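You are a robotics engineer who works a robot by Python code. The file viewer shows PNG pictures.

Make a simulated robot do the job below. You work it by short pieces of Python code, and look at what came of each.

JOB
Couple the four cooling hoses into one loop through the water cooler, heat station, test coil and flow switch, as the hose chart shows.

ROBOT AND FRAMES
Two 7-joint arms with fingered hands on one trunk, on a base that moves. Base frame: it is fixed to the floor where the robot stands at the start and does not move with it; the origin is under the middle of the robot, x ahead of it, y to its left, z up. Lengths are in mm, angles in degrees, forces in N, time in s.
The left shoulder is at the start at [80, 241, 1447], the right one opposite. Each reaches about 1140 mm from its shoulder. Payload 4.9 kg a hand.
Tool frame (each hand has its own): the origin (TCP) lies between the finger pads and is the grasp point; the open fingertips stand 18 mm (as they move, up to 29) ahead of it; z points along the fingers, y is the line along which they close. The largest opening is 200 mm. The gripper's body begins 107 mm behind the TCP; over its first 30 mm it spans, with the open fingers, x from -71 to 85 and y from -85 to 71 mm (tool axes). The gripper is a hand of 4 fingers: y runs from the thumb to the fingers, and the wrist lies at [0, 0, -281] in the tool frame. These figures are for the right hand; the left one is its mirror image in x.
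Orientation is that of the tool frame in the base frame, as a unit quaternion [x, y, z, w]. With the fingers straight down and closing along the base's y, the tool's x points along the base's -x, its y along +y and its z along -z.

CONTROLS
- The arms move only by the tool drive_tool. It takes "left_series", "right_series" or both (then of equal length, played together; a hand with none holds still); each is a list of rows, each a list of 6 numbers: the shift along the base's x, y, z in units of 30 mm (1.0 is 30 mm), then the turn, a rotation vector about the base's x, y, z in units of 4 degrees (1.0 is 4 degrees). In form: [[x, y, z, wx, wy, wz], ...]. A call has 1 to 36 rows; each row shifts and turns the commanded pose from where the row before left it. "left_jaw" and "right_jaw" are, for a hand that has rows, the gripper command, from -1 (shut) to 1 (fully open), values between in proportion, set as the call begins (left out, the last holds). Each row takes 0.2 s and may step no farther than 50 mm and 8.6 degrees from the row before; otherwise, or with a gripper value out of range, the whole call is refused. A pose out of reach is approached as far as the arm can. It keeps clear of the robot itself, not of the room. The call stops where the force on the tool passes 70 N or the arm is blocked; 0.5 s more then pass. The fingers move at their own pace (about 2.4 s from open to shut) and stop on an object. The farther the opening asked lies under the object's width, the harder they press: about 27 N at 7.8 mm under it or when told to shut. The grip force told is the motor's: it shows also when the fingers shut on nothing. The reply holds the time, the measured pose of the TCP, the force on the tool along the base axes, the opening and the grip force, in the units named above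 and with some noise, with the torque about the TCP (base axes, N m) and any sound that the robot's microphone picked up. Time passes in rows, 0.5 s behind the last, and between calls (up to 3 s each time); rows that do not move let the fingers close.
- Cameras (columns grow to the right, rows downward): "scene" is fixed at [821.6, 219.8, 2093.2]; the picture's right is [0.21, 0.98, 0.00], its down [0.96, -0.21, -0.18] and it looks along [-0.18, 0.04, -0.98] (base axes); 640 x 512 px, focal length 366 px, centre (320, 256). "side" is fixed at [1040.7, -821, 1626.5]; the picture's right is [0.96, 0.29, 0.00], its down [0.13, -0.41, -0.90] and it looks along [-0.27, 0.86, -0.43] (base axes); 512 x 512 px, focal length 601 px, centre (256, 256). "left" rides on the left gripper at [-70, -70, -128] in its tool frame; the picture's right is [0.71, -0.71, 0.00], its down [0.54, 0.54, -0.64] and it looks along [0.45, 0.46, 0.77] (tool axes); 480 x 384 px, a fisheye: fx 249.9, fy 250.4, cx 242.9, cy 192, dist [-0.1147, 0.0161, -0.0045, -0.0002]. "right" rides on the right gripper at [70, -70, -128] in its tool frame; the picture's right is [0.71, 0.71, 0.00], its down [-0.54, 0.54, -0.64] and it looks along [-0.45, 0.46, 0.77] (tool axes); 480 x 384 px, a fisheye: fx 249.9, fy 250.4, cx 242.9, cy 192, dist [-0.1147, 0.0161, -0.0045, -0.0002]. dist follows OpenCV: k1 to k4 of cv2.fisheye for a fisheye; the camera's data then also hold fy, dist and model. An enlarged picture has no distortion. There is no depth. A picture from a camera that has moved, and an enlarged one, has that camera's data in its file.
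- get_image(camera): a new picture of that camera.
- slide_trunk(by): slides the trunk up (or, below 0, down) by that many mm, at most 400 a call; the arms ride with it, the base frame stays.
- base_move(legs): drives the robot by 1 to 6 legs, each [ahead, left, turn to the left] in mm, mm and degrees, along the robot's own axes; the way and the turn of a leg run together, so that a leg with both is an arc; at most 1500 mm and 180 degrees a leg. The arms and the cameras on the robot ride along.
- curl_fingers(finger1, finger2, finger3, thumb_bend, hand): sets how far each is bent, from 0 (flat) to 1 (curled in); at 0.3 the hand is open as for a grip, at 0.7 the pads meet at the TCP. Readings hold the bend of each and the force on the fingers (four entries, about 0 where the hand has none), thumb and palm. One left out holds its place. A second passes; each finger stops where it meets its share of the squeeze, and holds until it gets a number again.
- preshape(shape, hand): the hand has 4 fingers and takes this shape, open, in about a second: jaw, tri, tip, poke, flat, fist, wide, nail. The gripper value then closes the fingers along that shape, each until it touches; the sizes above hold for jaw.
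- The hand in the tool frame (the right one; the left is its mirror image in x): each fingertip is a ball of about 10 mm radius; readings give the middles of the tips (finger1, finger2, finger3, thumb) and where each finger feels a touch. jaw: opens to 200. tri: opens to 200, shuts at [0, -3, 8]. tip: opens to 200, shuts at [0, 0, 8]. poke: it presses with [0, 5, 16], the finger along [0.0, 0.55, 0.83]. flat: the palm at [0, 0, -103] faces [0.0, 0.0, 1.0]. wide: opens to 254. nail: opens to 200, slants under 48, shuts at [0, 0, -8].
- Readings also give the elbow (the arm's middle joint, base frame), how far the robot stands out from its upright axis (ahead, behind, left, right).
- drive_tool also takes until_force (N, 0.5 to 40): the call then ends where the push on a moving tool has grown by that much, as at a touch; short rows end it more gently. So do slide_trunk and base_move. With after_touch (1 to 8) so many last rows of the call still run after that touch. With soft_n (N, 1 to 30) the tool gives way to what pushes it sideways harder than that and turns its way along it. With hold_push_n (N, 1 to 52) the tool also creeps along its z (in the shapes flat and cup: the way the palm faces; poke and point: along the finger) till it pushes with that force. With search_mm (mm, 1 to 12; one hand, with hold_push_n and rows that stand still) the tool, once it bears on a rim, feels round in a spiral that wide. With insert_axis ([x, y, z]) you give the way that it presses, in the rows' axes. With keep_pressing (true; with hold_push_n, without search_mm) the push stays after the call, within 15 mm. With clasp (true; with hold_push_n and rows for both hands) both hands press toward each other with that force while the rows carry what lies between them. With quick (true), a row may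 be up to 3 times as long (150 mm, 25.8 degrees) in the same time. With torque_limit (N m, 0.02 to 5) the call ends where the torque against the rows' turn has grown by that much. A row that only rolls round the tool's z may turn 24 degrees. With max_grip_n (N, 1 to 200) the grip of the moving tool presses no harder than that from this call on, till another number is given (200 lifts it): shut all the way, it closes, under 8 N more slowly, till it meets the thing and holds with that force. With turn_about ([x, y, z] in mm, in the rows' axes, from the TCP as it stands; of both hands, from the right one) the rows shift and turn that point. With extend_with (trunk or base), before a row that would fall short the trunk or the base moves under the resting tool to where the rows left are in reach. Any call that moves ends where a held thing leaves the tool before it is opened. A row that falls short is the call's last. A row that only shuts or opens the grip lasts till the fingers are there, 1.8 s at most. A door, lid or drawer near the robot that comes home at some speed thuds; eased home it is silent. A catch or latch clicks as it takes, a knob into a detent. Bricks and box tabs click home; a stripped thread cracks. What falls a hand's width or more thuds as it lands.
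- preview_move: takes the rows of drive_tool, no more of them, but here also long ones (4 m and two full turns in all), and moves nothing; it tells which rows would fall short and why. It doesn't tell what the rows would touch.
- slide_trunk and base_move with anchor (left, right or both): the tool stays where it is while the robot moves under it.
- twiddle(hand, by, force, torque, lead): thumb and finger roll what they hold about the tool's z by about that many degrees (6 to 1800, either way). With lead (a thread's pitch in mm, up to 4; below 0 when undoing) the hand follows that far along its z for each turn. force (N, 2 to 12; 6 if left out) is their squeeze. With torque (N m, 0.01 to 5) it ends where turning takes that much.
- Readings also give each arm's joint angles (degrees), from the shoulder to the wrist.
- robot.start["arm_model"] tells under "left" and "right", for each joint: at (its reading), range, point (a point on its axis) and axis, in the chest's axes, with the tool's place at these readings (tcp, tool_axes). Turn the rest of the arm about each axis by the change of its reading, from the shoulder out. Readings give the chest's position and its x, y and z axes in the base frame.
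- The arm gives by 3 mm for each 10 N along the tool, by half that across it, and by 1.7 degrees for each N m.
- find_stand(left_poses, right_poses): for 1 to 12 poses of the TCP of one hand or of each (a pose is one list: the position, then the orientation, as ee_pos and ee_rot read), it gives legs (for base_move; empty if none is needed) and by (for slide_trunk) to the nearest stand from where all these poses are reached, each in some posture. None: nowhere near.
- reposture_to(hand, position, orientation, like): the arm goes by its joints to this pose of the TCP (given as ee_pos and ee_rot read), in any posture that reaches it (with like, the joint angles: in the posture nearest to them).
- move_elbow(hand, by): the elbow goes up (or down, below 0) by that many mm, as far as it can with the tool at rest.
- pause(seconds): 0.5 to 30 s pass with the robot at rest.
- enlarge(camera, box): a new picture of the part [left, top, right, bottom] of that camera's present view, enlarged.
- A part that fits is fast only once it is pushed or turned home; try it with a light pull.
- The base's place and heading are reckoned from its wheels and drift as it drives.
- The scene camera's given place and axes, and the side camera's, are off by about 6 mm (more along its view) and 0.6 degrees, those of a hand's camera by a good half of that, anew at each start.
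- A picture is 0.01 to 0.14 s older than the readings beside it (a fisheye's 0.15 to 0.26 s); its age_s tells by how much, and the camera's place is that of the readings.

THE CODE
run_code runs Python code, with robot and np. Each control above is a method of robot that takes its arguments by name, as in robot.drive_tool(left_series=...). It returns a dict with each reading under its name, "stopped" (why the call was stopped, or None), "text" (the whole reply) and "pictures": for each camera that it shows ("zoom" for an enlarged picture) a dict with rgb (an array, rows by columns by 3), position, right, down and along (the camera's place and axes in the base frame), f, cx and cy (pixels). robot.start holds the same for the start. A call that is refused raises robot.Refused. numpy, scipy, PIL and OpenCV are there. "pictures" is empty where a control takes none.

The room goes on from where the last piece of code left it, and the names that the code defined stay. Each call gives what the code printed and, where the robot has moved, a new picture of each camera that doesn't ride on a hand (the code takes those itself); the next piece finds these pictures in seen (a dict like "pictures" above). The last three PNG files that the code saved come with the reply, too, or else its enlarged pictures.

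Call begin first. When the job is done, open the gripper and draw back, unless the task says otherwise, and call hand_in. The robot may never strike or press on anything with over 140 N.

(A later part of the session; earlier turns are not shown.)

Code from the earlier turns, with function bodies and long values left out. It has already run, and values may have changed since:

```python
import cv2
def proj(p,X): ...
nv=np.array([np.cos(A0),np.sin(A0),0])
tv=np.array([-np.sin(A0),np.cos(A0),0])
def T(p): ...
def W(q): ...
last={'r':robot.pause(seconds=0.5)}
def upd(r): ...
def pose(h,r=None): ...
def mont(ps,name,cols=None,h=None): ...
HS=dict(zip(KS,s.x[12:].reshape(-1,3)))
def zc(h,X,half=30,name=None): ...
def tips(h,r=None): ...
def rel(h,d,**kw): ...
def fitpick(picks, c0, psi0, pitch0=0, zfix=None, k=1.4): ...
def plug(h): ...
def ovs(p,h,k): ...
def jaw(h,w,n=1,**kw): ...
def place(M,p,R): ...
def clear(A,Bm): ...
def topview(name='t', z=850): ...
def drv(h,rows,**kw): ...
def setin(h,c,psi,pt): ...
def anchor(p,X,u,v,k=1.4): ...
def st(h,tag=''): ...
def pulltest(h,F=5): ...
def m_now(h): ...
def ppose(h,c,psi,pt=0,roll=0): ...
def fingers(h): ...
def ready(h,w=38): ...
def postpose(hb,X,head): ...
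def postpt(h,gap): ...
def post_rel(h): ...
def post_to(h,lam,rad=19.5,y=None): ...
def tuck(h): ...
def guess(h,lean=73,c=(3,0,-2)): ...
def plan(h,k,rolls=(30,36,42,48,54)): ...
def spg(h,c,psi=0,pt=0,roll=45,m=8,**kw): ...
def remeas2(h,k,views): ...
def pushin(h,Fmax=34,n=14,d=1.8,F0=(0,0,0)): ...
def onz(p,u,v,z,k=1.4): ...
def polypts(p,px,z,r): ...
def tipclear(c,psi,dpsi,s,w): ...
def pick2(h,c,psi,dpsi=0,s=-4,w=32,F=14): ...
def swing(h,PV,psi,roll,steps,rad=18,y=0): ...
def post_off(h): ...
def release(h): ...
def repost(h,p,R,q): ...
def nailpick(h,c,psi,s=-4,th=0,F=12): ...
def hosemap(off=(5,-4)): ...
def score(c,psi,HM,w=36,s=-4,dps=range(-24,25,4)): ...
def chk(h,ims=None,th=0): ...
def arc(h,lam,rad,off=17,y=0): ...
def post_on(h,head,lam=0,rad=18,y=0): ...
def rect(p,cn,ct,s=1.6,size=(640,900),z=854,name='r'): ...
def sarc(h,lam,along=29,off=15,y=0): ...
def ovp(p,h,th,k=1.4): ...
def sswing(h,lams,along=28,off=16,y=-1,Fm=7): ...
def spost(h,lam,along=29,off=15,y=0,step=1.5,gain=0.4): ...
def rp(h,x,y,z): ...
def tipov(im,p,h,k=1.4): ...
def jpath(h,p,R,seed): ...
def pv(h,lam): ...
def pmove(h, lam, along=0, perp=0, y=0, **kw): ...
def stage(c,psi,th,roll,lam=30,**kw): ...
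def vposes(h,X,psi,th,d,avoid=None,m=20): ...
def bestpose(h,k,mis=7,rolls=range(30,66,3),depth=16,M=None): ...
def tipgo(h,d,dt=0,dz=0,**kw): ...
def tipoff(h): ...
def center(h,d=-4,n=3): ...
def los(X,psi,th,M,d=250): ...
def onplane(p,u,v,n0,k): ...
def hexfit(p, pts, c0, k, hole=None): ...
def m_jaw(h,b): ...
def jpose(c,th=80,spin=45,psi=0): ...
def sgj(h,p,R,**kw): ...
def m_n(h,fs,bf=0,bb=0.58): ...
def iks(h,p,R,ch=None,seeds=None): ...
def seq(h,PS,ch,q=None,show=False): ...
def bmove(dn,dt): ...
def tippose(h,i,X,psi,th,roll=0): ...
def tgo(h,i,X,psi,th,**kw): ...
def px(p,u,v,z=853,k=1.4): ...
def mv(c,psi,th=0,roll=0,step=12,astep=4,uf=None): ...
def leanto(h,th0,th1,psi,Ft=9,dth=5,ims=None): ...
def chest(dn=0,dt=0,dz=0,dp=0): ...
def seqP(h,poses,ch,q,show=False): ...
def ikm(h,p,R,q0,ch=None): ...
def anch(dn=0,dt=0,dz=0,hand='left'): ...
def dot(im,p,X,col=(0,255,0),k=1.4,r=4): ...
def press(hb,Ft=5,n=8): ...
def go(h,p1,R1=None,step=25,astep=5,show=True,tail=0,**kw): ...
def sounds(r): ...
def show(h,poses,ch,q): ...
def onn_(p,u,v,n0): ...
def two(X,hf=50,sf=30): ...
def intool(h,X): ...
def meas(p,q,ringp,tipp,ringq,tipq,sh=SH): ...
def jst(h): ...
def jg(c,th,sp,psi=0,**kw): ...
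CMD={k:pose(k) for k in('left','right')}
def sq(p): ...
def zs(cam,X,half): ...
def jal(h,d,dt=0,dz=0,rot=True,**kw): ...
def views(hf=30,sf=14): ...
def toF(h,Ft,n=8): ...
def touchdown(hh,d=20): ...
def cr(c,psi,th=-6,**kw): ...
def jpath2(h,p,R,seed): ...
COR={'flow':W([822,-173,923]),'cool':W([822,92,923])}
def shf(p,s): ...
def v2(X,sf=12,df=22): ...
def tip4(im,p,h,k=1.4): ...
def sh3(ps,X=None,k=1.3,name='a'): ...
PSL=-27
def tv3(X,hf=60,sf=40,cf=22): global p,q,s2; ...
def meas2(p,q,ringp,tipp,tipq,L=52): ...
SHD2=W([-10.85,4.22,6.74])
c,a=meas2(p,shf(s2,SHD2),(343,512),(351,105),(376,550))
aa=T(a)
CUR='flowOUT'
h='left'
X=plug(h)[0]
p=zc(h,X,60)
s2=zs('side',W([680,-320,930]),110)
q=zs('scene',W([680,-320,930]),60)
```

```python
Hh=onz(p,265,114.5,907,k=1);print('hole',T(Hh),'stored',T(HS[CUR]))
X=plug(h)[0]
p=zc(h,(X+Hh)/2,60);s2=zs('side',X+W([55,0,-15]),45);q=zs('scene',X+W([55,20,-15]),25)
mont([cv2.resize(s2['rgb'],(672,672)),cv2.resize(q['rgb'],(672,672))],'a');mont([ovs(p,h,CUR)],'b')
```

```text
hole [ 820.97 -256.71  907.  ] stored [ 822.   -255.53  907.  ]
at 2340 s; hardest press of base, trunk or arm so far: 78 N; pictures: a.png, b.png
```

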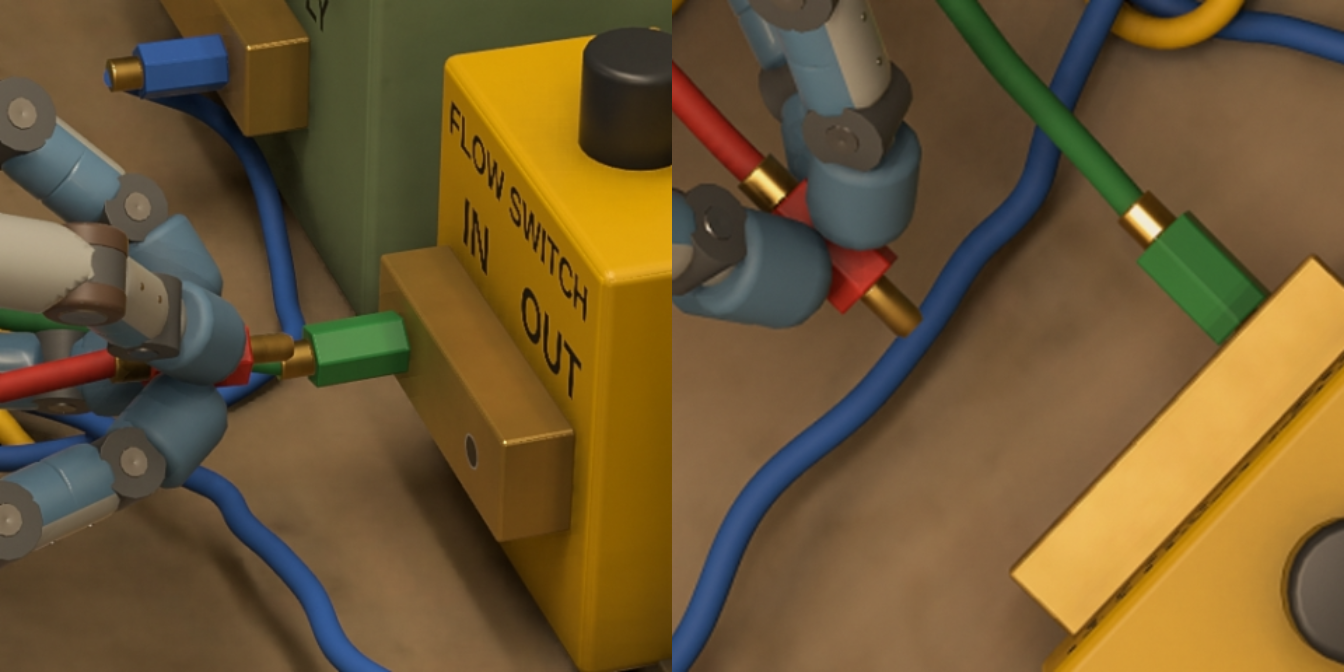

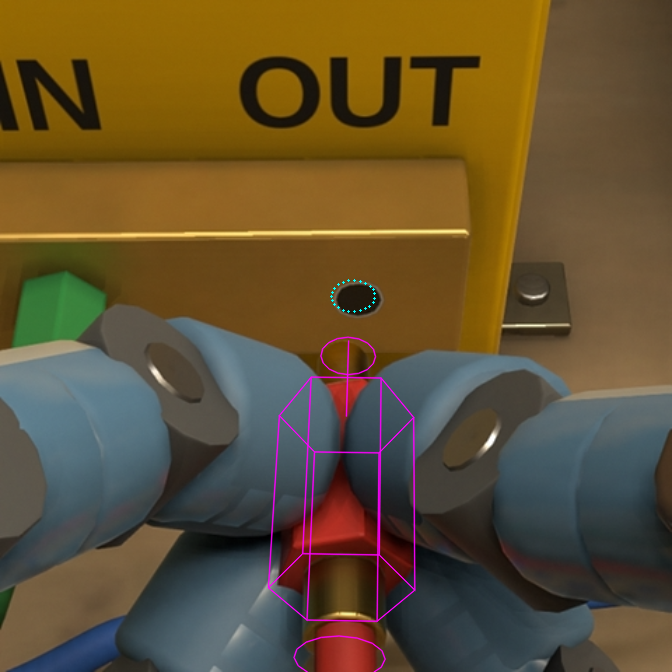

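```python
dlt=W([-1.0,-1.2,0])
for k in HS: HS[k]=HS[k]+dlt
for k in COR: COR[k]=COR[k]+dlt
sa=anchor(s2,HS[CUR],472,450);qa=anchor(q,COR['flow']-104*tv,339,574)
print('other corner px',proj(qa,COR['flow'])*1.4,'seen (642,256)')
SHD=sa['position']-s2['position'];SHS=qa['position']-q['position']
c,ps,pt=fitpick([(sa,293,346,28),(sa,117,366,-24),(qa,241,326,28),(qa,85,170,-24),(qa,194,282,14),(p,346,354,27),(p,346,629,-24)],plug(h)[0],0,0)
setin(h,c,ps,pt)
jal(h,-35,0,12)
X=HS[CUR]-35*nv;q,s2=v2(X,14,26);p=zc(h,X+10*nv,50);mont([ovs(q,h,CUR),ovs(s2,h,CUR)],'a');mont([ovs(p,h,CUR)],'b')
```

```text
camera shift [-4.84  3.19  1.71]
  camera shift [-1.18 -6.95  0.03]
other corner px [648.14 254.57] seen (642,256)
fit [ 738.74 -254.42  952.33] [ 0.13 -3.5 ] res 1.68
in hand [-0.23  1.05 18.95] [-0.2  -0.19  0.96] lean 78.4
clear [('table', 36.4), ('b2', 60.1), ('flow', 80.7)]
tip [-35.54  -1.12  13.65] (np.float64(-0.07544234685943961), np.float64(-0.21584578644565316)) F [ 0.47  0.4  -0.34] [ 321.   47. 1251.] [15.8, 21.9, 18.5, 0.0, 12.9, 0.0]
at 2346 s; hardest press of base, trunk or arm so far: 78 N; pictures: scene, side, a.png, b.png
```

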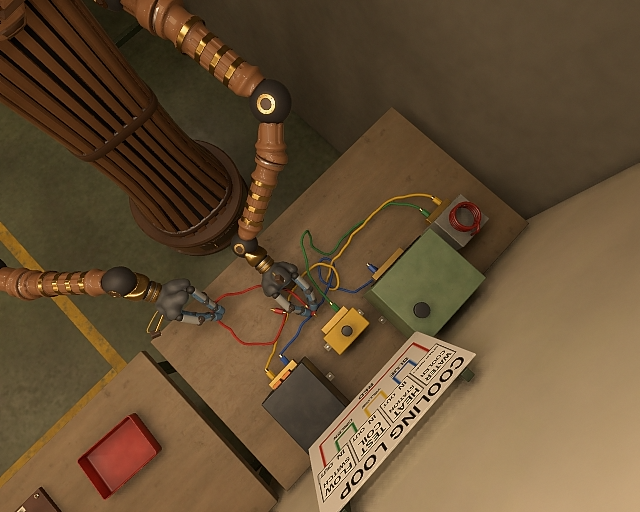

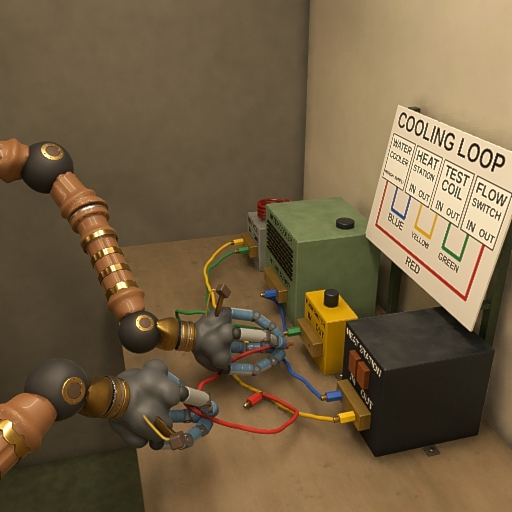

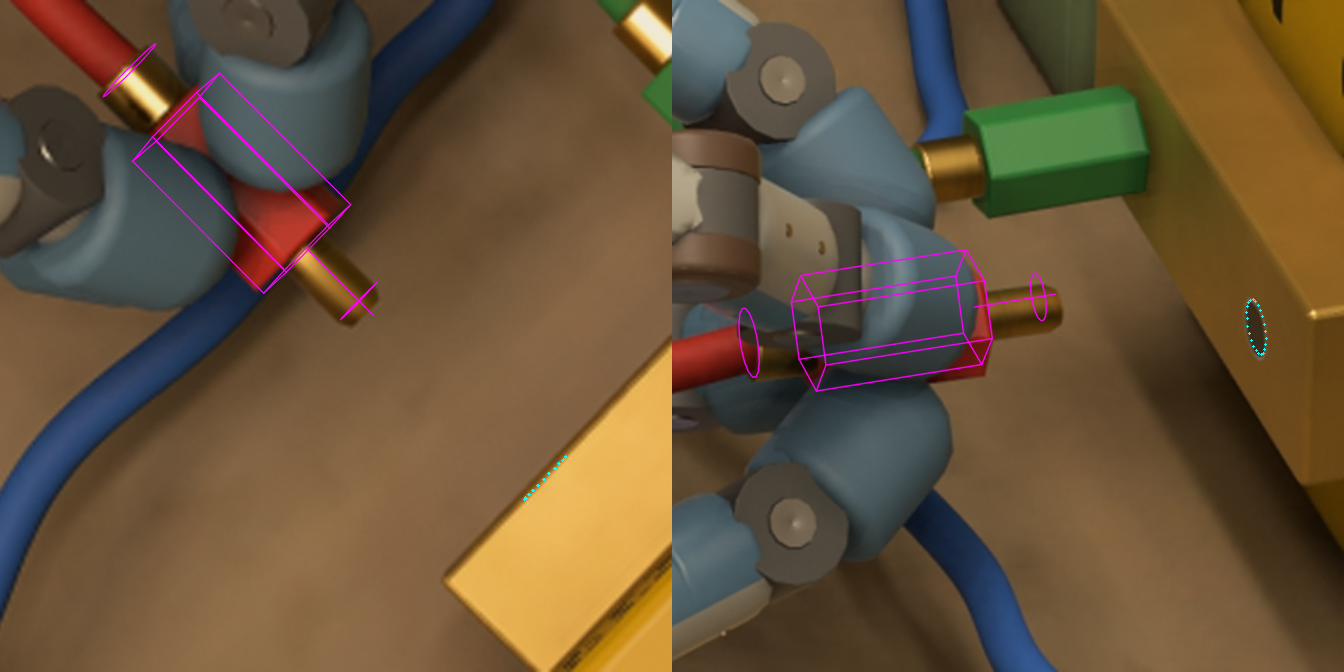

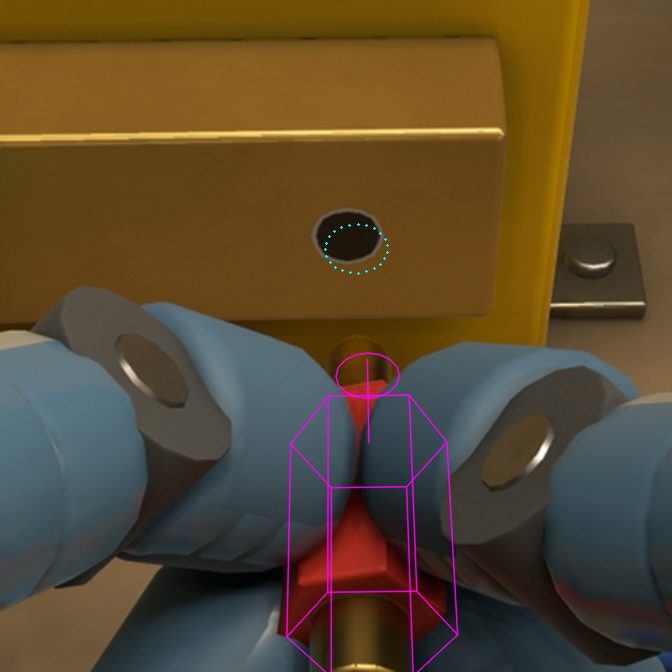

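```python
c,ps,pt=fitpick([(s2,390,306,28),(s2,80,356,-24),(q,369,313,28),(q,128,73,-24),(q,293,246,14)],plug(h)[0],0,0)
setin(h,c,ps,pt)
jal(h,-12,rot=False);center(h,-9)
X=HS[CUR]-18*nv;q,s2=v2(X,12,22);p=zc(h,HS[CUR]-10*nv,40);mont([ovs(q,h,CUR),ovs(s2,h,CUR)],'a');mont([p],'b')
```

```text
fit [ 757.22 -258.57  918.83] [-0.26  0.32] res 1.14
in hand [ 1.67  1.86 19.25] [-0.2  -0.2   0.96] lean 78.2
clear [('table', 26.1), ('b2', 35.6), ('flow', 57.5)]
tip [-13.12  -2.5    0.29] (np.float64(-0.26384182502222037), np.float64(0.31802035472727236)) F [ 0.16 -0.05  0.13] [ 318.   34. 1244.] [21.1, 24.5, 22.0, 0.0, 21.3, 0.1]
tip [-13.06  -2.48   0.4 ]
tip [-10.29  -0.57  -0.35]
at 2350 s; hardest press of base, trunk or arm so far: 78 N; pictures: scene, side, a.png, b.png
```

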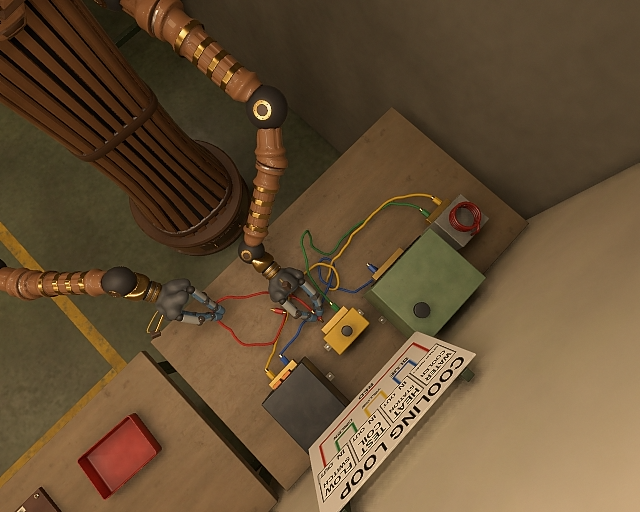

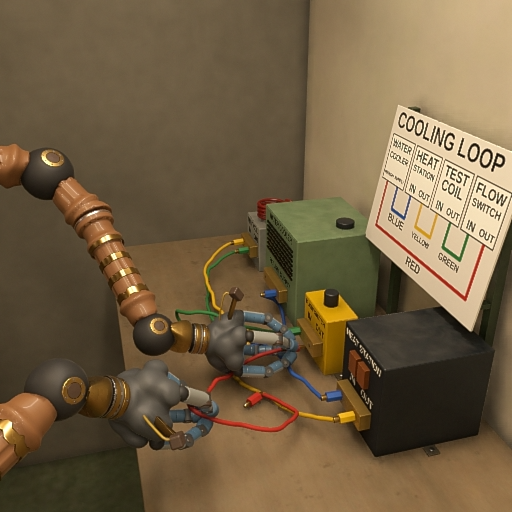

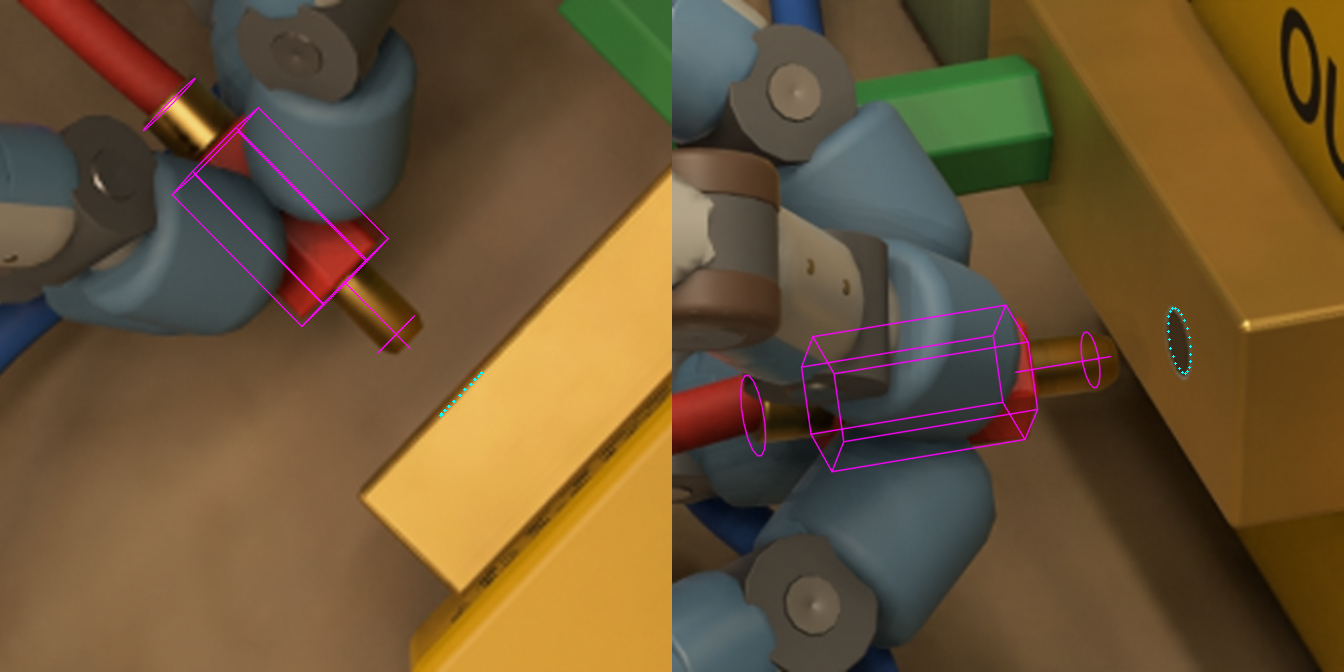

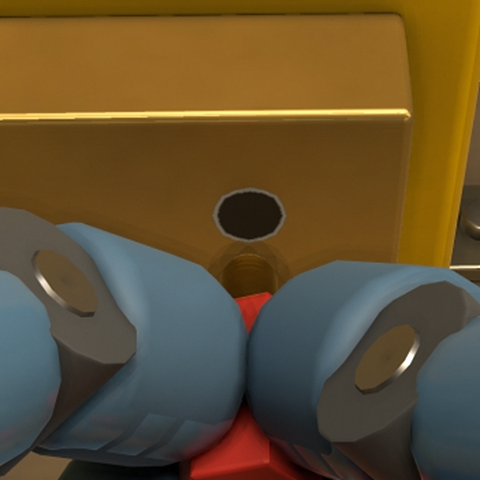

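```python
r=rel(h,[14,0,0],step=1,until_force=6,show=False);upd(robot.pause(seconds=0.5));st(h,'in')
r=pushin(h,Fmax=30)
X=HS[CUR]-12*nv;q,s2=v2(X,12,22);mont([ovs(q,h,CUR),ovs(s2,h,CUR)],'a')
```

```text
in depth 1.0 lat [0.06 1.28] F [-1.81 -1.5   1.68] fing [20.4, 26.7, 24.2, 0.0, 22.9, 0.0] [0.9, 16.8, 6.9] [0.2, -12.3, 5.7]
0 depth 2.5 lat [-0.53  0.98] F [-3.3  -0.62  1.83] fing [20.7, 27.1, 24.0, 0.0, 22.9, 0.0] [0.9, 16.8, 6.9] [0.2, -12.3, 5.7]
1 depth 3.3 lat [-0.77  1.38] F [-5.6  -1.62  2.35] fing [20.8, 27.1, 24.4, 0.0, 23.4, 0.1] [0.9, 16.8, 6.9] [0.2, -12.3, 5.7]
2 depth 3.8 lat [-0.84  1.4 ] F [-6.74 -1.97  2.35] fing [21.0, 27.3, 24.5, 0.1, 23.5, 0.0] [0.9, 16.8, 6.9] [0.2, -12.3, 5.7]
3 depth 6.3 lat [-1.08  2.93] F [-6.04 -1.52  1.66] fing [20.7, 27.6, 24.7, 0.1, 22.8, 0.0] [0.9, 16.8, 6.9] [0.2, -12.3, 5.7]
4 depth 6.5 lat [-0.83  0.62] F [-8.05 -0.97  2.84] fing [21.6, 28.1, 24.6, 0.0, 23.1, 0.0] [0.9, 16.8, 6.9] [0.2, -12.3, 5.7]
5 depth 7.3 lat [-0.72  0.42] F [-12.22   0.32   1.73] fing [22.0, 29.3, 24.9, 0.0, 23.4, 0.0] [0.9, 16.8, 6.9] [0.2, -12.3, 5.7]
6 depth 7.8 lat [-0.69  0.49] F [-14.73  -0.04   1.9 ] fing [22.0, 29.7, 25.2, 0.0, 23.6, 0.0] [0.9, 16.8, 6.9] [0.2, -12.3, 5.7]
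7 depth 9.3 lat [-1.89  1.49] F [-17.33   0.53   1.87] fing [22.4, 30.0, 25.5, 0.0, 23.9, 0.0] [1.7, 17.8, 7.9] [-0.6, -10.9, 4.4]
8 depth 9.8 lat [-2.07  1.35] F [-19.06   0.49   1.46] fing [22.8, 30.2, 25.5, 0.0, 23.7, 0.0] [1.7, 17.8, 7.9] [-0.6, -10.9, 4.4]
  >> ['heard: snap']
9 depth 12.4 lat [-1.51  0.15] F [-17.14   0.29   2.18] fing [22.2, 29.9, 25.5, 0.0, 23.7, 0.0] [1.7, 17.8, 7.9] [-0.6, -10.9, 4.4]
at 2363 s; hardest press of base, trunk or arm so far: 78 N; pictures: scene, side, a.png
```

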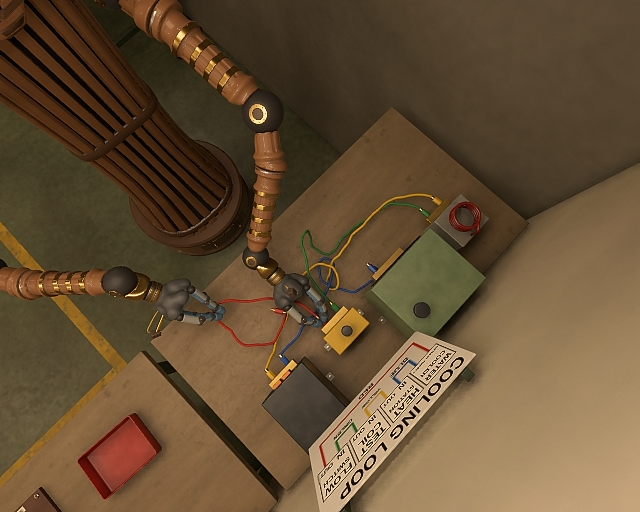

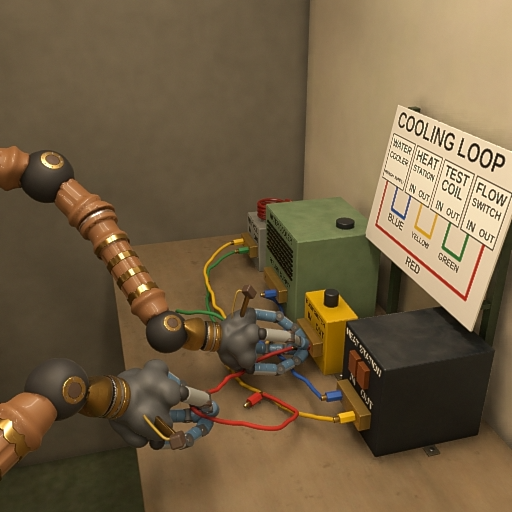

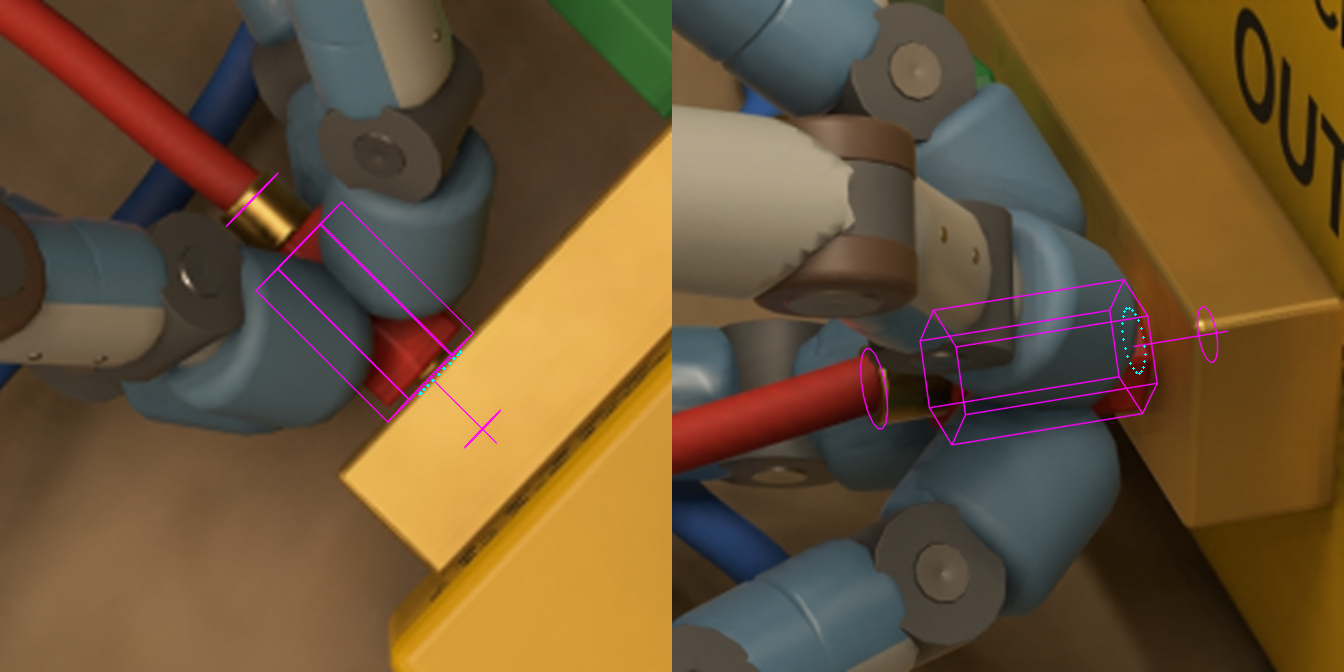

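```python
toF(h,-24)
q0,s0=v2(HS[CUR]-12*nv,12,22)
pulltest(h,7);toF(h,-18);toF(h,-1)
X=HS[CUR]-12*nv;q,s2=v2(X,12,22);mont([q0,q,s2],'a')
```

```text
toF depth 14.0 lat [-0.43  0.65] F [-22.47  -0.69   3.99] fing [23.6, 30.1, 25.9, 0.0, 25.2, 0.0] [1.7, 17.8, 7.9] [-0.6, -10.9, 4.4]
pull depth 12.8 lat [-2.25  3.14] F [ 7.04 -2.91  0.06] fing [18.0, 26.4, 24.7, 0.1, 21.7, 0.0] [1.7, 17.8, 7.9] [-0.6, -10.9, 4.4]
toF depth 14.3 lat [-2.51  0.65] F [-18.14   3.     1.21] fing [23.1, 30.3, 24.9, 0.0, 23.4, 0.1] [1.7, 17.8, 7.9] [-0.6, -10.9, 4.4]
toF depth 13.8 lat [-1.97  0.92] F [-0.04 -1.53  0.13] fing [19.6, 28.1, 24.5, 0.0, 22.6, 0.0] [1.7, 17.8, 7.9] [-0.6, -10.9, 4.4]
at 2378 s; hardest press of base, trunk or arm so far: 78 N; pictures: scene, side, a.png
```

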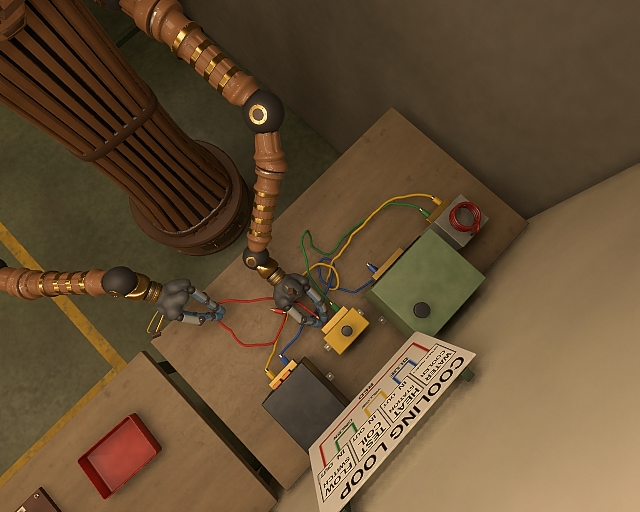

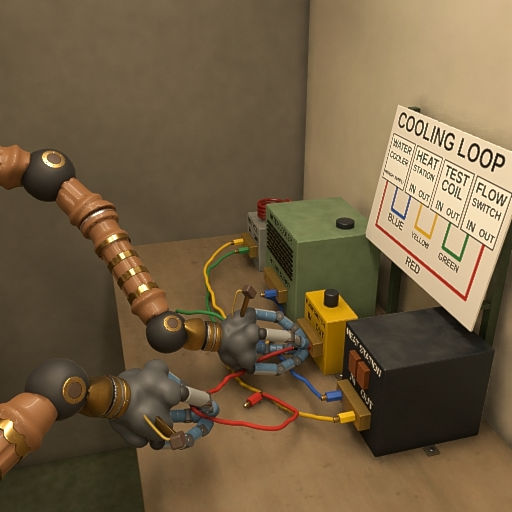

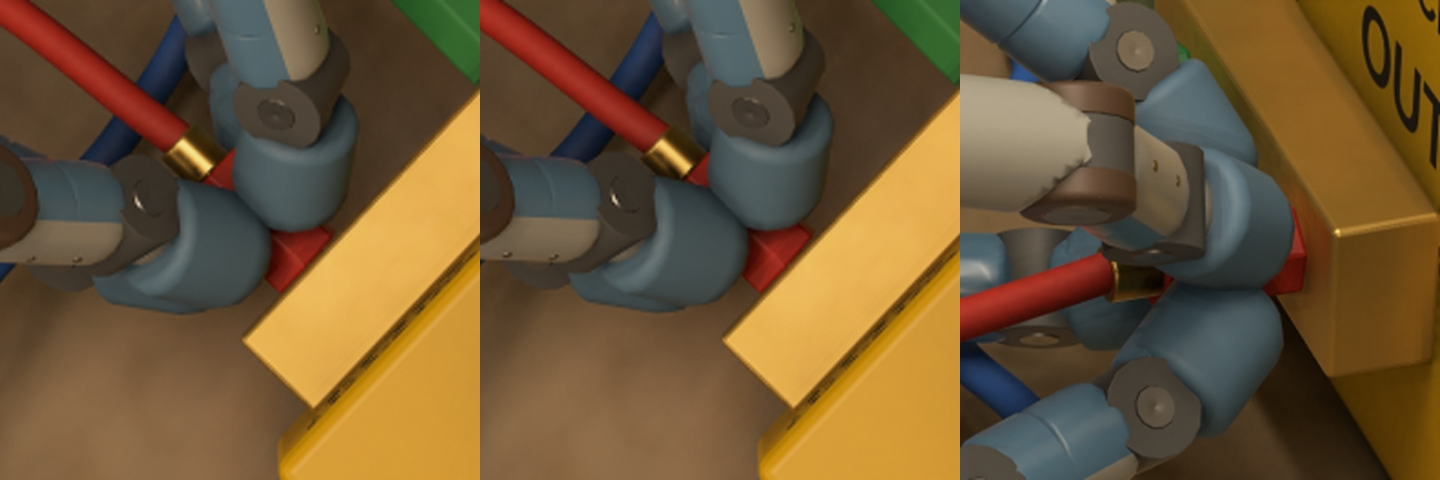

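```python
jaw(h,44,6);jst(h)
rel(h,[-12,0,0],step=3,tail=1);rel(h,[-4,0,58],step=5,tail=1);jst(h)
jg([720,-240,1040],60,315,0,step=12)
jg([600,-130,1080],35,270,0,step=20)
jg([480,-40,1080],25,200,-10,step=20)
q=zs('scene',HS[CUR]-12*nv,14);s2=zs('side',W([680,-320,930]),110);mont([q,s2],'a');topview('t')
```

```text
[0.0, 0.1, 0.0, 0.1, 0.0, 0.0] [[-32.1, -0.3, 8.2], [-0.3, 31.7, 7.1], [31.0, 0.0, 8.1], [-0.2, -32.8, 7.6]] ext [-0.03 -1.53  1.21]
left t 2381.4 pinch [ 788.73 -257.89  917.19] err [ 3.26 -2.17  2.22] 0.6 F [ 7.5 -1.3  2.8] elb [ 325.   20. 1245.] q [  14.   75. -124.   70.   -6.  -60. -102.]
left t 2384.3 pinch [ 778.65 -259.19  973.39] err [-2.82 -3.37  0.42] 0.4 F [ 0.7  -0.57  0.2 ] elb [ 327.   46. 1286.] q [  17.   80. -122.   79.   -3.  -62. -106.]
[0.0, 0.1, 0.0, 0.0, 0.1, 0.0] [[-32.1, -0.3, 8.2], [-0.3, 31.7, 7.1], [31.0, 0.0, 8.1], [-0.2, -32.8, 7.6]] ext [ 0.7  -0.57  0.2 ]
left t 2386.5 pinch [ 718.8  -243.55 1041.69] err [-0.91 -3.33  0.9 ] 0.6 F [-1.44 -0.38  0.4 ] elb [ 326.   98. 1387.] q [  23.   93. -118.   97.   21.  -64. -116.]
[0.0, 0.0, 0.0, 0.1, 0.1, 0.1] [[-32.1, -0.3, 8.2], [-0.3, 31.7, 7.1], [31.0, 0.0, 8.1], [-0.2, -32.8, 7.6]] ext [-1.44 -0.38  0.4 ]
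left t 2389.4 pinch [ 597.95 -132.04 1081.09] err [-2.13 -2.26  0.25] 0.4 F [-0.67  0.44 -0.1 ] elb [ 251.  237. 1394.] q [  44.   92. -100.  114.   53.  -70. -100.]
[0.0, 0.0, 0.1, 0.1, 0.1, 0.0] [[-32.1, -0.3, 8.2], [-0.3, 31.7, 7.1], [31.0, 0.0, 8.1], [-0.2, -32.8, 7.6]] ext [-0.67  0.44 -0.1 ]
left t 2393.1 pinch [ 478.09  -40.47 1082.03] err [-1.71 -1.1   1.45] 0.5 F [-0.79 -1.04  0.1 ] elb [ 138.  333. 1304.] q [ 64.  80. -89. 127.  62. -82. -56.]
[0.0, 0.0, 0.0, 0.0, 0.1, 0.0] [[-32.1, -0.3, 8.2], [-0.3, 31.7, 7.1], [31.0, 0.0, 8.1], [-0.2, -32.8, 7.6]] ext [-0.79 -1.04  0.1 ]
at 2393 s; hardest press of base, trunk or arm so far: 78 N; pictures: scene, side, a.png, t.png
```

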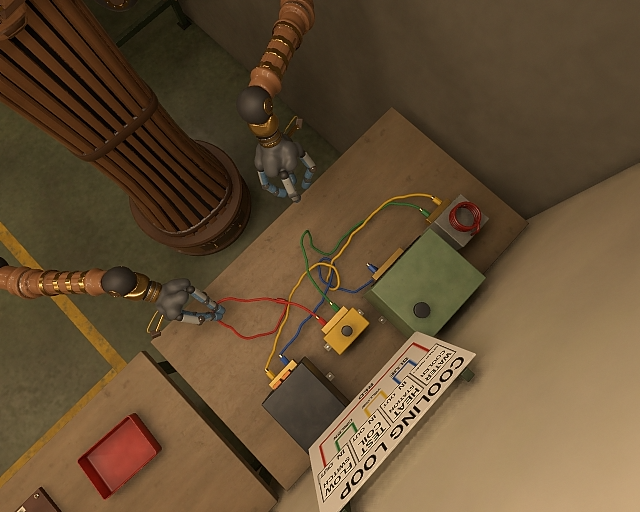

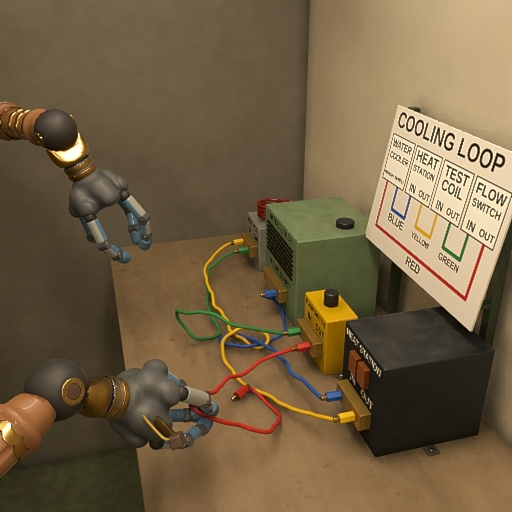

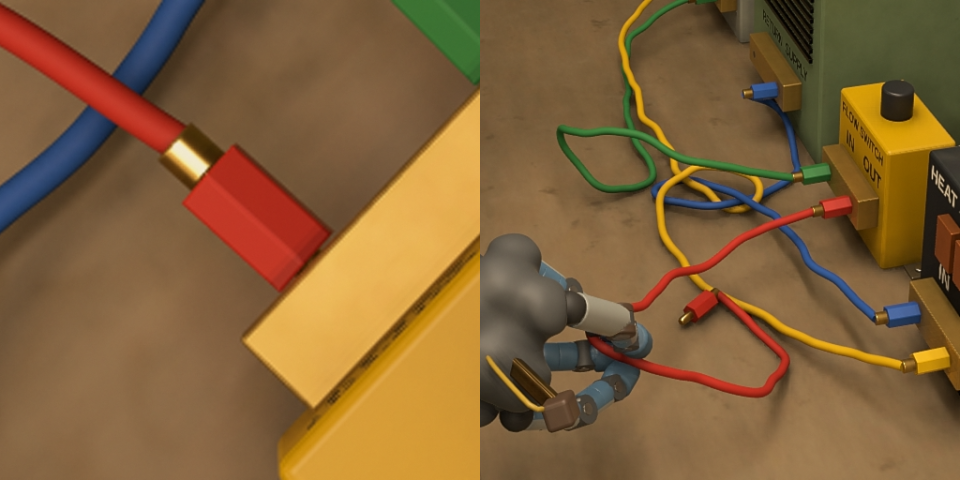

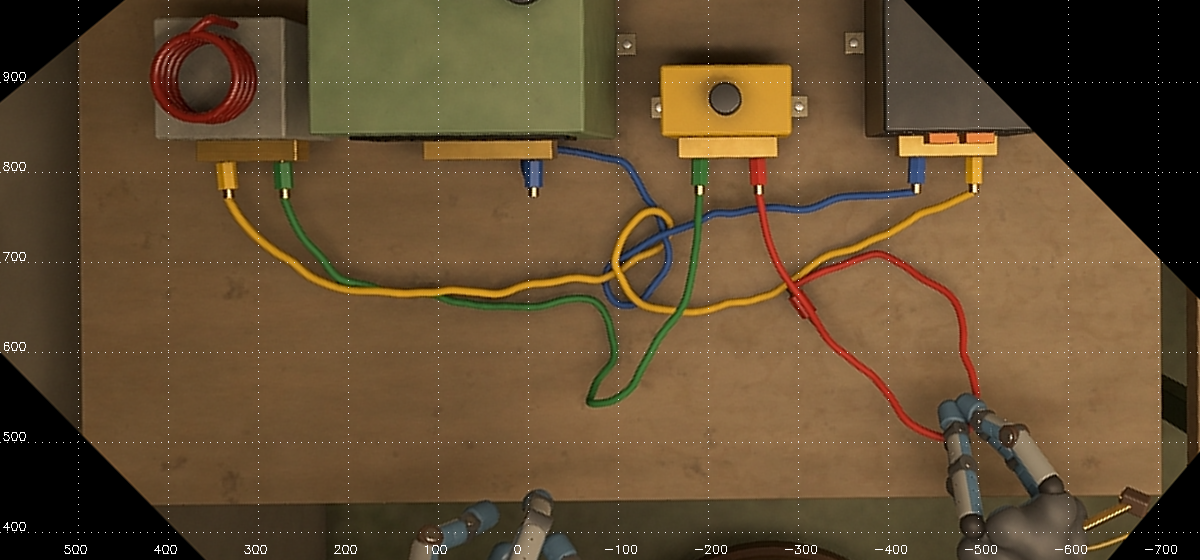

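```python
h='right'
jg([585,-420,1080],55,-45,25,step=10)
jg([590,-390,1165],55,-45,25,step=8,tail=2)
r=jg([560,-380,1230],55,-45,25,step=5,tail=2,until_force=5)
print(r['stopped'])
s2=zs('side',W([640,-330,1070]),130);q=zs('scene',W([640,-330,1070]),60);p=zc(h,tips(h).mean(0),90);mont([s2,q,p],'a')
```

```text
right t 2396.8 pinch [ 586.49 -426.11 1078.5 ] err [-0.1  -3.65 -2.69] 0.2 F [-0.73 -1.31  0.5 ] elb [ 101. -828. 1135.] q [  60.   56.  -87.  121.   34.  -60. -102.]
[0.1, 0.0, 0.0, 0.1, 0.1, 0.0] [[13.6, 2.9, 9.4], [2.6, 4.5, 6.9], [-8.4, 0.9, 11.7], [-0.2, -10.3, 8.4]] ext [-0.73 -1.31  0.5 ]
right t 2399.7 pinch [ 593.13 -393.84 1159.44] err [ 1.3  -0.84 -6.69] 0.5 F [ 7.42  3.53 -9.  ] elb [ 156. -813. 1181.] q [ 52.  62. -79. 122.  38. -68. -98.]
[0.1, 0.0, 0.1, 0.0, 0.0, 0.0] [[14.1, 3.6, 8.7], [3.4, 3.8, 7.0], [-8.4, 0.9, 11.7], [-0.2, -10.3, 8.4]] ext [ 6.43  4.32 -8.98]
  >> ["stopped in row 4 (right hand): the force on the tool changed by as much as was asked; the commanded pose now lies on the row's line, as far along as the tool got"]
right t 2400.9 pinch [ 592.3  -391.14 1163.13] err [ 30.58  -8.83 -67.39] 0.5 F [ 6.06  3.82 -9.7 ] elb [ 161. -814. 1181.] q [ 52.  62. -79. 123.  38. -69. -97.]
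[0.0, 0.0, 0.0, 0.1, 0.0, 0.0] [[14.1, 3.6, 8.7], [2.9, 4.9, 7.1], [-8.4, 0.9, 11.7], [-0.1, -9.9, 9.3]] ext [ 6.06  3.82 -9.7 ]
stopped in row 4 (right hand): the force on the tool changed by as much as was asked; the commanded pose now lies on the row's line, as far along as the tool got
at 2401 s; hardest press of base, trunk or arm so far: 78 N; pictures: scene, side, a.png
```

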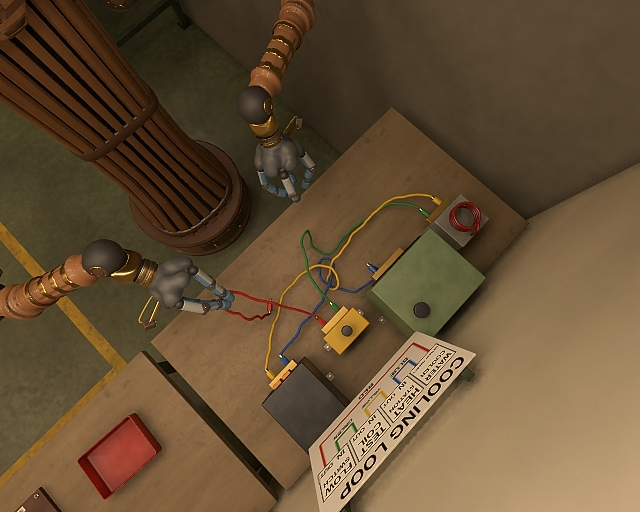

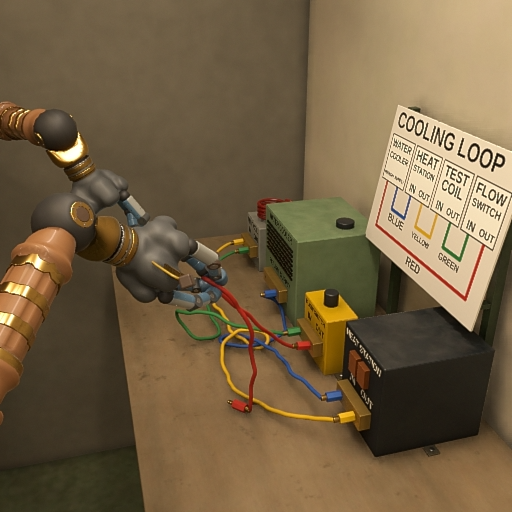

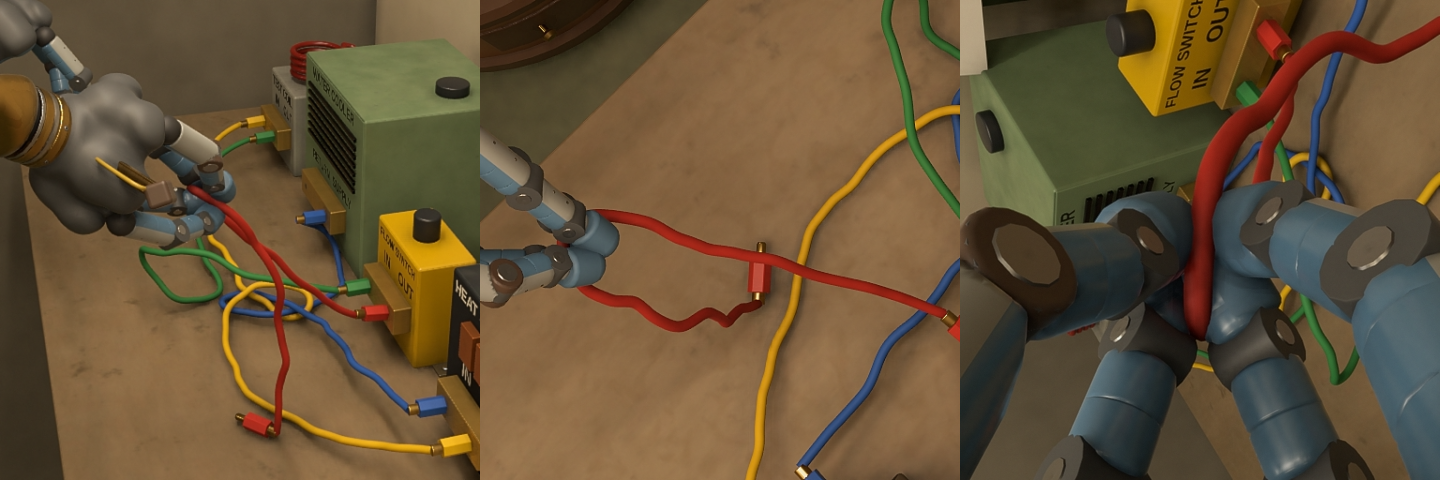

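```python
h='right'
jg([600,-395,1125],55,-45,25,step=10)
qr=np.array(last['r']['right_joint angles'])
show('right',[jpose(W([610,-450,1070]),70,-45,5),jpose(W([620,-500,1030]),88,-45,-15),jpose(W([590,-570,1040]),88,-45,-20)],chest(),qr)
jg([610,-450,1070],70,-45,5,step=10,until_force=5)
jg([620,-500,1030],88,-45,-15,step=10,until_force=5,tail=2)
s2=zs('side',W([680,-420,960]),130);q=zs('scene',W([680,-420,960]),60);p=zc(h,tips(h).mean(0),90);mont([s2,q,p],'a')
```

```text
right t 2402.3 pinch [ 597.29 -401.66 1128.68] err [-4.1  -4.55  2.91] 0.3 F [ 0.01 -0.72  0.7 ] elb [ 142. -817. 1163.] q [  54.   60.  -82.  121.   37.  -64. -100.]
[0.1, 0.0, 0.1, 0.1, 0.0, 0.0] [[14.1, 3.6, 8.7], [2.9, 4.9, 7.1], [-8.4, 0.9, 11.7], [-0.5, -9.7, 8.6]] ext [ 0.01 -0.72  0.7 ]
[ 603. -451. 1073.] [ 60.  39. -89. 120.  -5. -60. -89.] 0.0 [  58. -746. 1033.]
[ 612. -498. 1030.] [ 60.  28. -96. 107. -51. -58. -61.] 0.0 [  21. -683.  985.]
[ 582. -567. 1040.] [  72.   29. -102.  113.  -50.  -60.  -62.] 0.0 [ -14. -711.  987.]
right t 2405.8 pinch [ 607.43 -456.25 1075.2 ] err [-2.88 -4.33  4.16] 0.6 F [-0.47 -0.17  0.4 ] elb [  54. -755. 1040.] q [ 62.  40. -90. 121.  -3. -60. -89.]
[0.1, 0.1, 0.0, 0.0, 0.0, 0.0] [[14.1, 3.6, 8.7], [1.9, 5.4, 6.9], [-8.4, 0.9, 11.7], [-0.5, -9.7, 8.6]] ext [-0.47 -0.17  0.4 ]
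right t 2409.0 pinch [ 617.03 -504.74 1034.86] err [-2.44 -2.31  3.42] 0.5 F [-0.64  0.3   0.1 ] elb [ -16. -638.  958.] q [ 64.  20. -92. 109. -52. -50. -69.]
[0.0, 0.0, 0.0, 0.1, 0.0, 0.1] [[14.1, 3.6, 8.7], [2.1, 4.1, 7.5], [-8.4, 0.9, 11.7], [-0.5, -9.7, 8.6]] ext [-0.5  -0.06 -0.27]
at 2409 s; hardest press of base, trunk or arm so far: 78 N; pictures: scene, side, a.png
```

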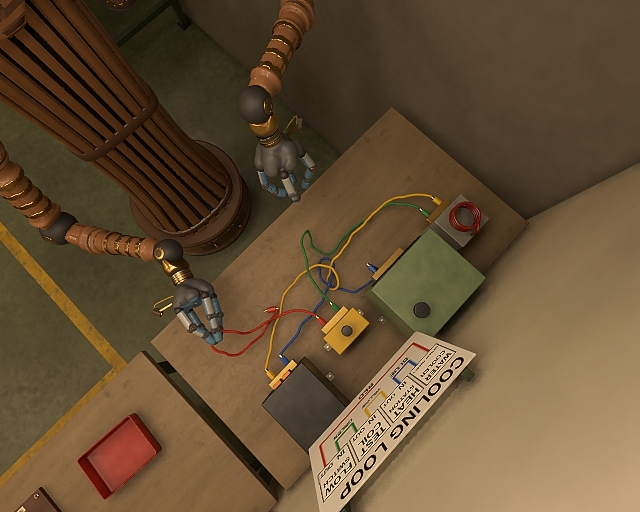

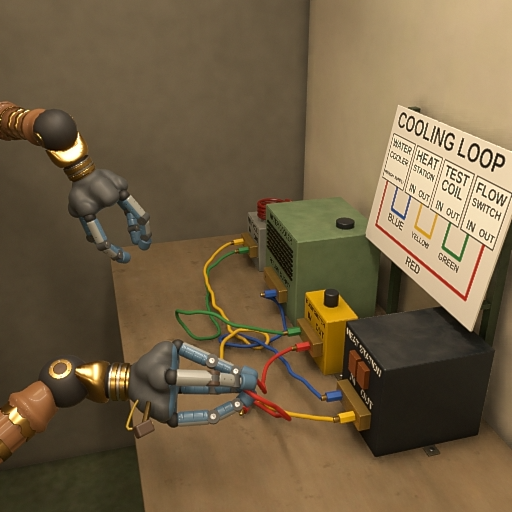

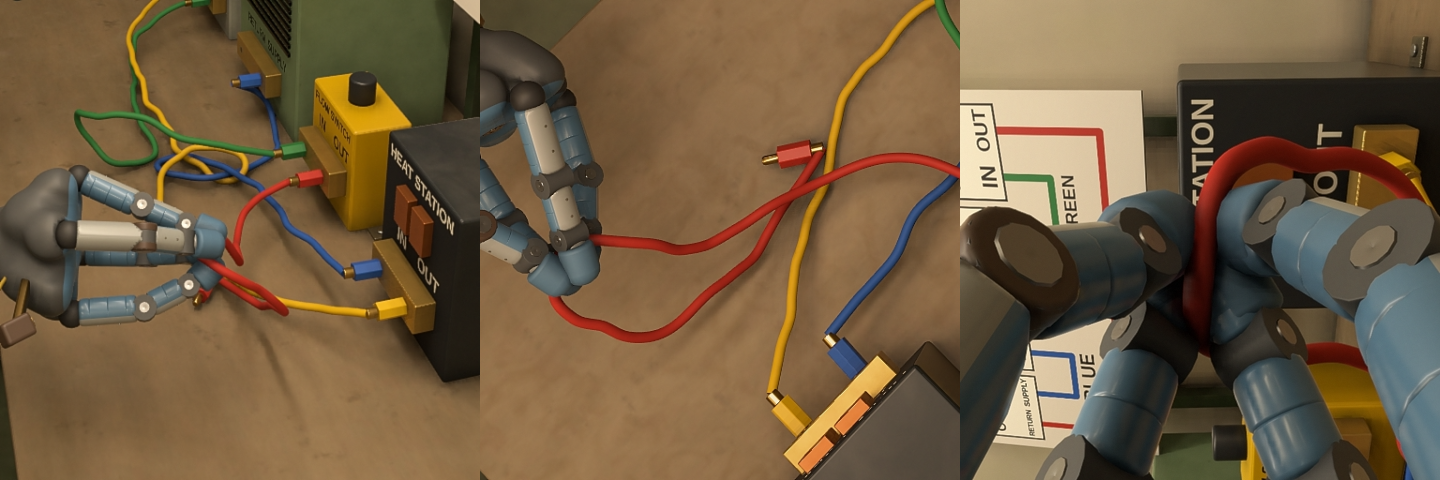

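```python
r=upd(robot.move_elbow(hand='right',by=130));CMD['right']=pose('right');print(T(r['right_elbow']),r['right_joint angles'])
jaw(h,14,5);jst(h)
jg([640,-505,1020],92,-45,-15,step=6)
r=jg([630,-580,1010],92,-45,-20,step=4,until_force=4,tail=2)
print(np.linalg.norm(T(tips(h).mean(0))-[775,-257,907]))
s2=zs('side',W([680,-450,960]),130);q=zs('scene',W([680,-450,960]),60);p=zc(h,tips(h).mean(0),90);mont([s2,q,p],'a')
```

```text
[ 104.98 -773.1  1080.5 ] [55.1, 49.4, -108.6, 109.1, -42.6, -74.5, -44.5]
[0.0, 0.1, 0.1, 0.1, 0.0, 0.1] [[15.6, 1.7, 6.6], [0.2, 10.7, 6.2], [-11.5, -1.3, 6.2], [-0.1, -14.8, 7.0]] ext [-0.01  0.39 -0.35]
right t 2414.8 pinch [ 639.21 -504.18 1021.17] err [-0.59  2.56 -0.32] 0.3 F [-1.24 -0.63  0.3 ] elb [ 113. -759. 1076.] q [  52.   49. -108.  102.  -48.  -73.  -39.]
[0.1, 0.1, 0.0, 0.0, 0.0, 0.0] [[16.3, 2.8, 8.1], [-0.2, 12.5, 8.4], [-12.3, -0.7, 8.8], [0.5, -17.1, 8.2]] ext [-1.24 -0.63  0.3 ]
  >> ["stopped in row 18 (right hand): the force on the tool changed by as much as was asked; the commanded pose now lies on the row's line, as far along as the tool got"]
right t 2418.8 pinch [ 629.98 -566.05 1011.28] err [ 0.08 14.38  1.08] 0.9 F [ 1.94  2.44 -0.4 ] elb [  85. -783. 1079.] q [  58.   49. -110.  103.  -49.  -73.  -38.]
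[0.0, 0.0, 0.1, 0.1, 0.0, 0.1] [[15.2, 2.7, 7.9], [-0.1, 14.5, 8.2], [-12.3, -0.7, 8.8], [0.6, -15.6, 7.9]] ext [ 1.94  2.44 -0.4 ]
356.5371656823884
at 2419 s; hardest press of base, trunk or arm so far: 78 N; pictures: scene, side, a.png
```

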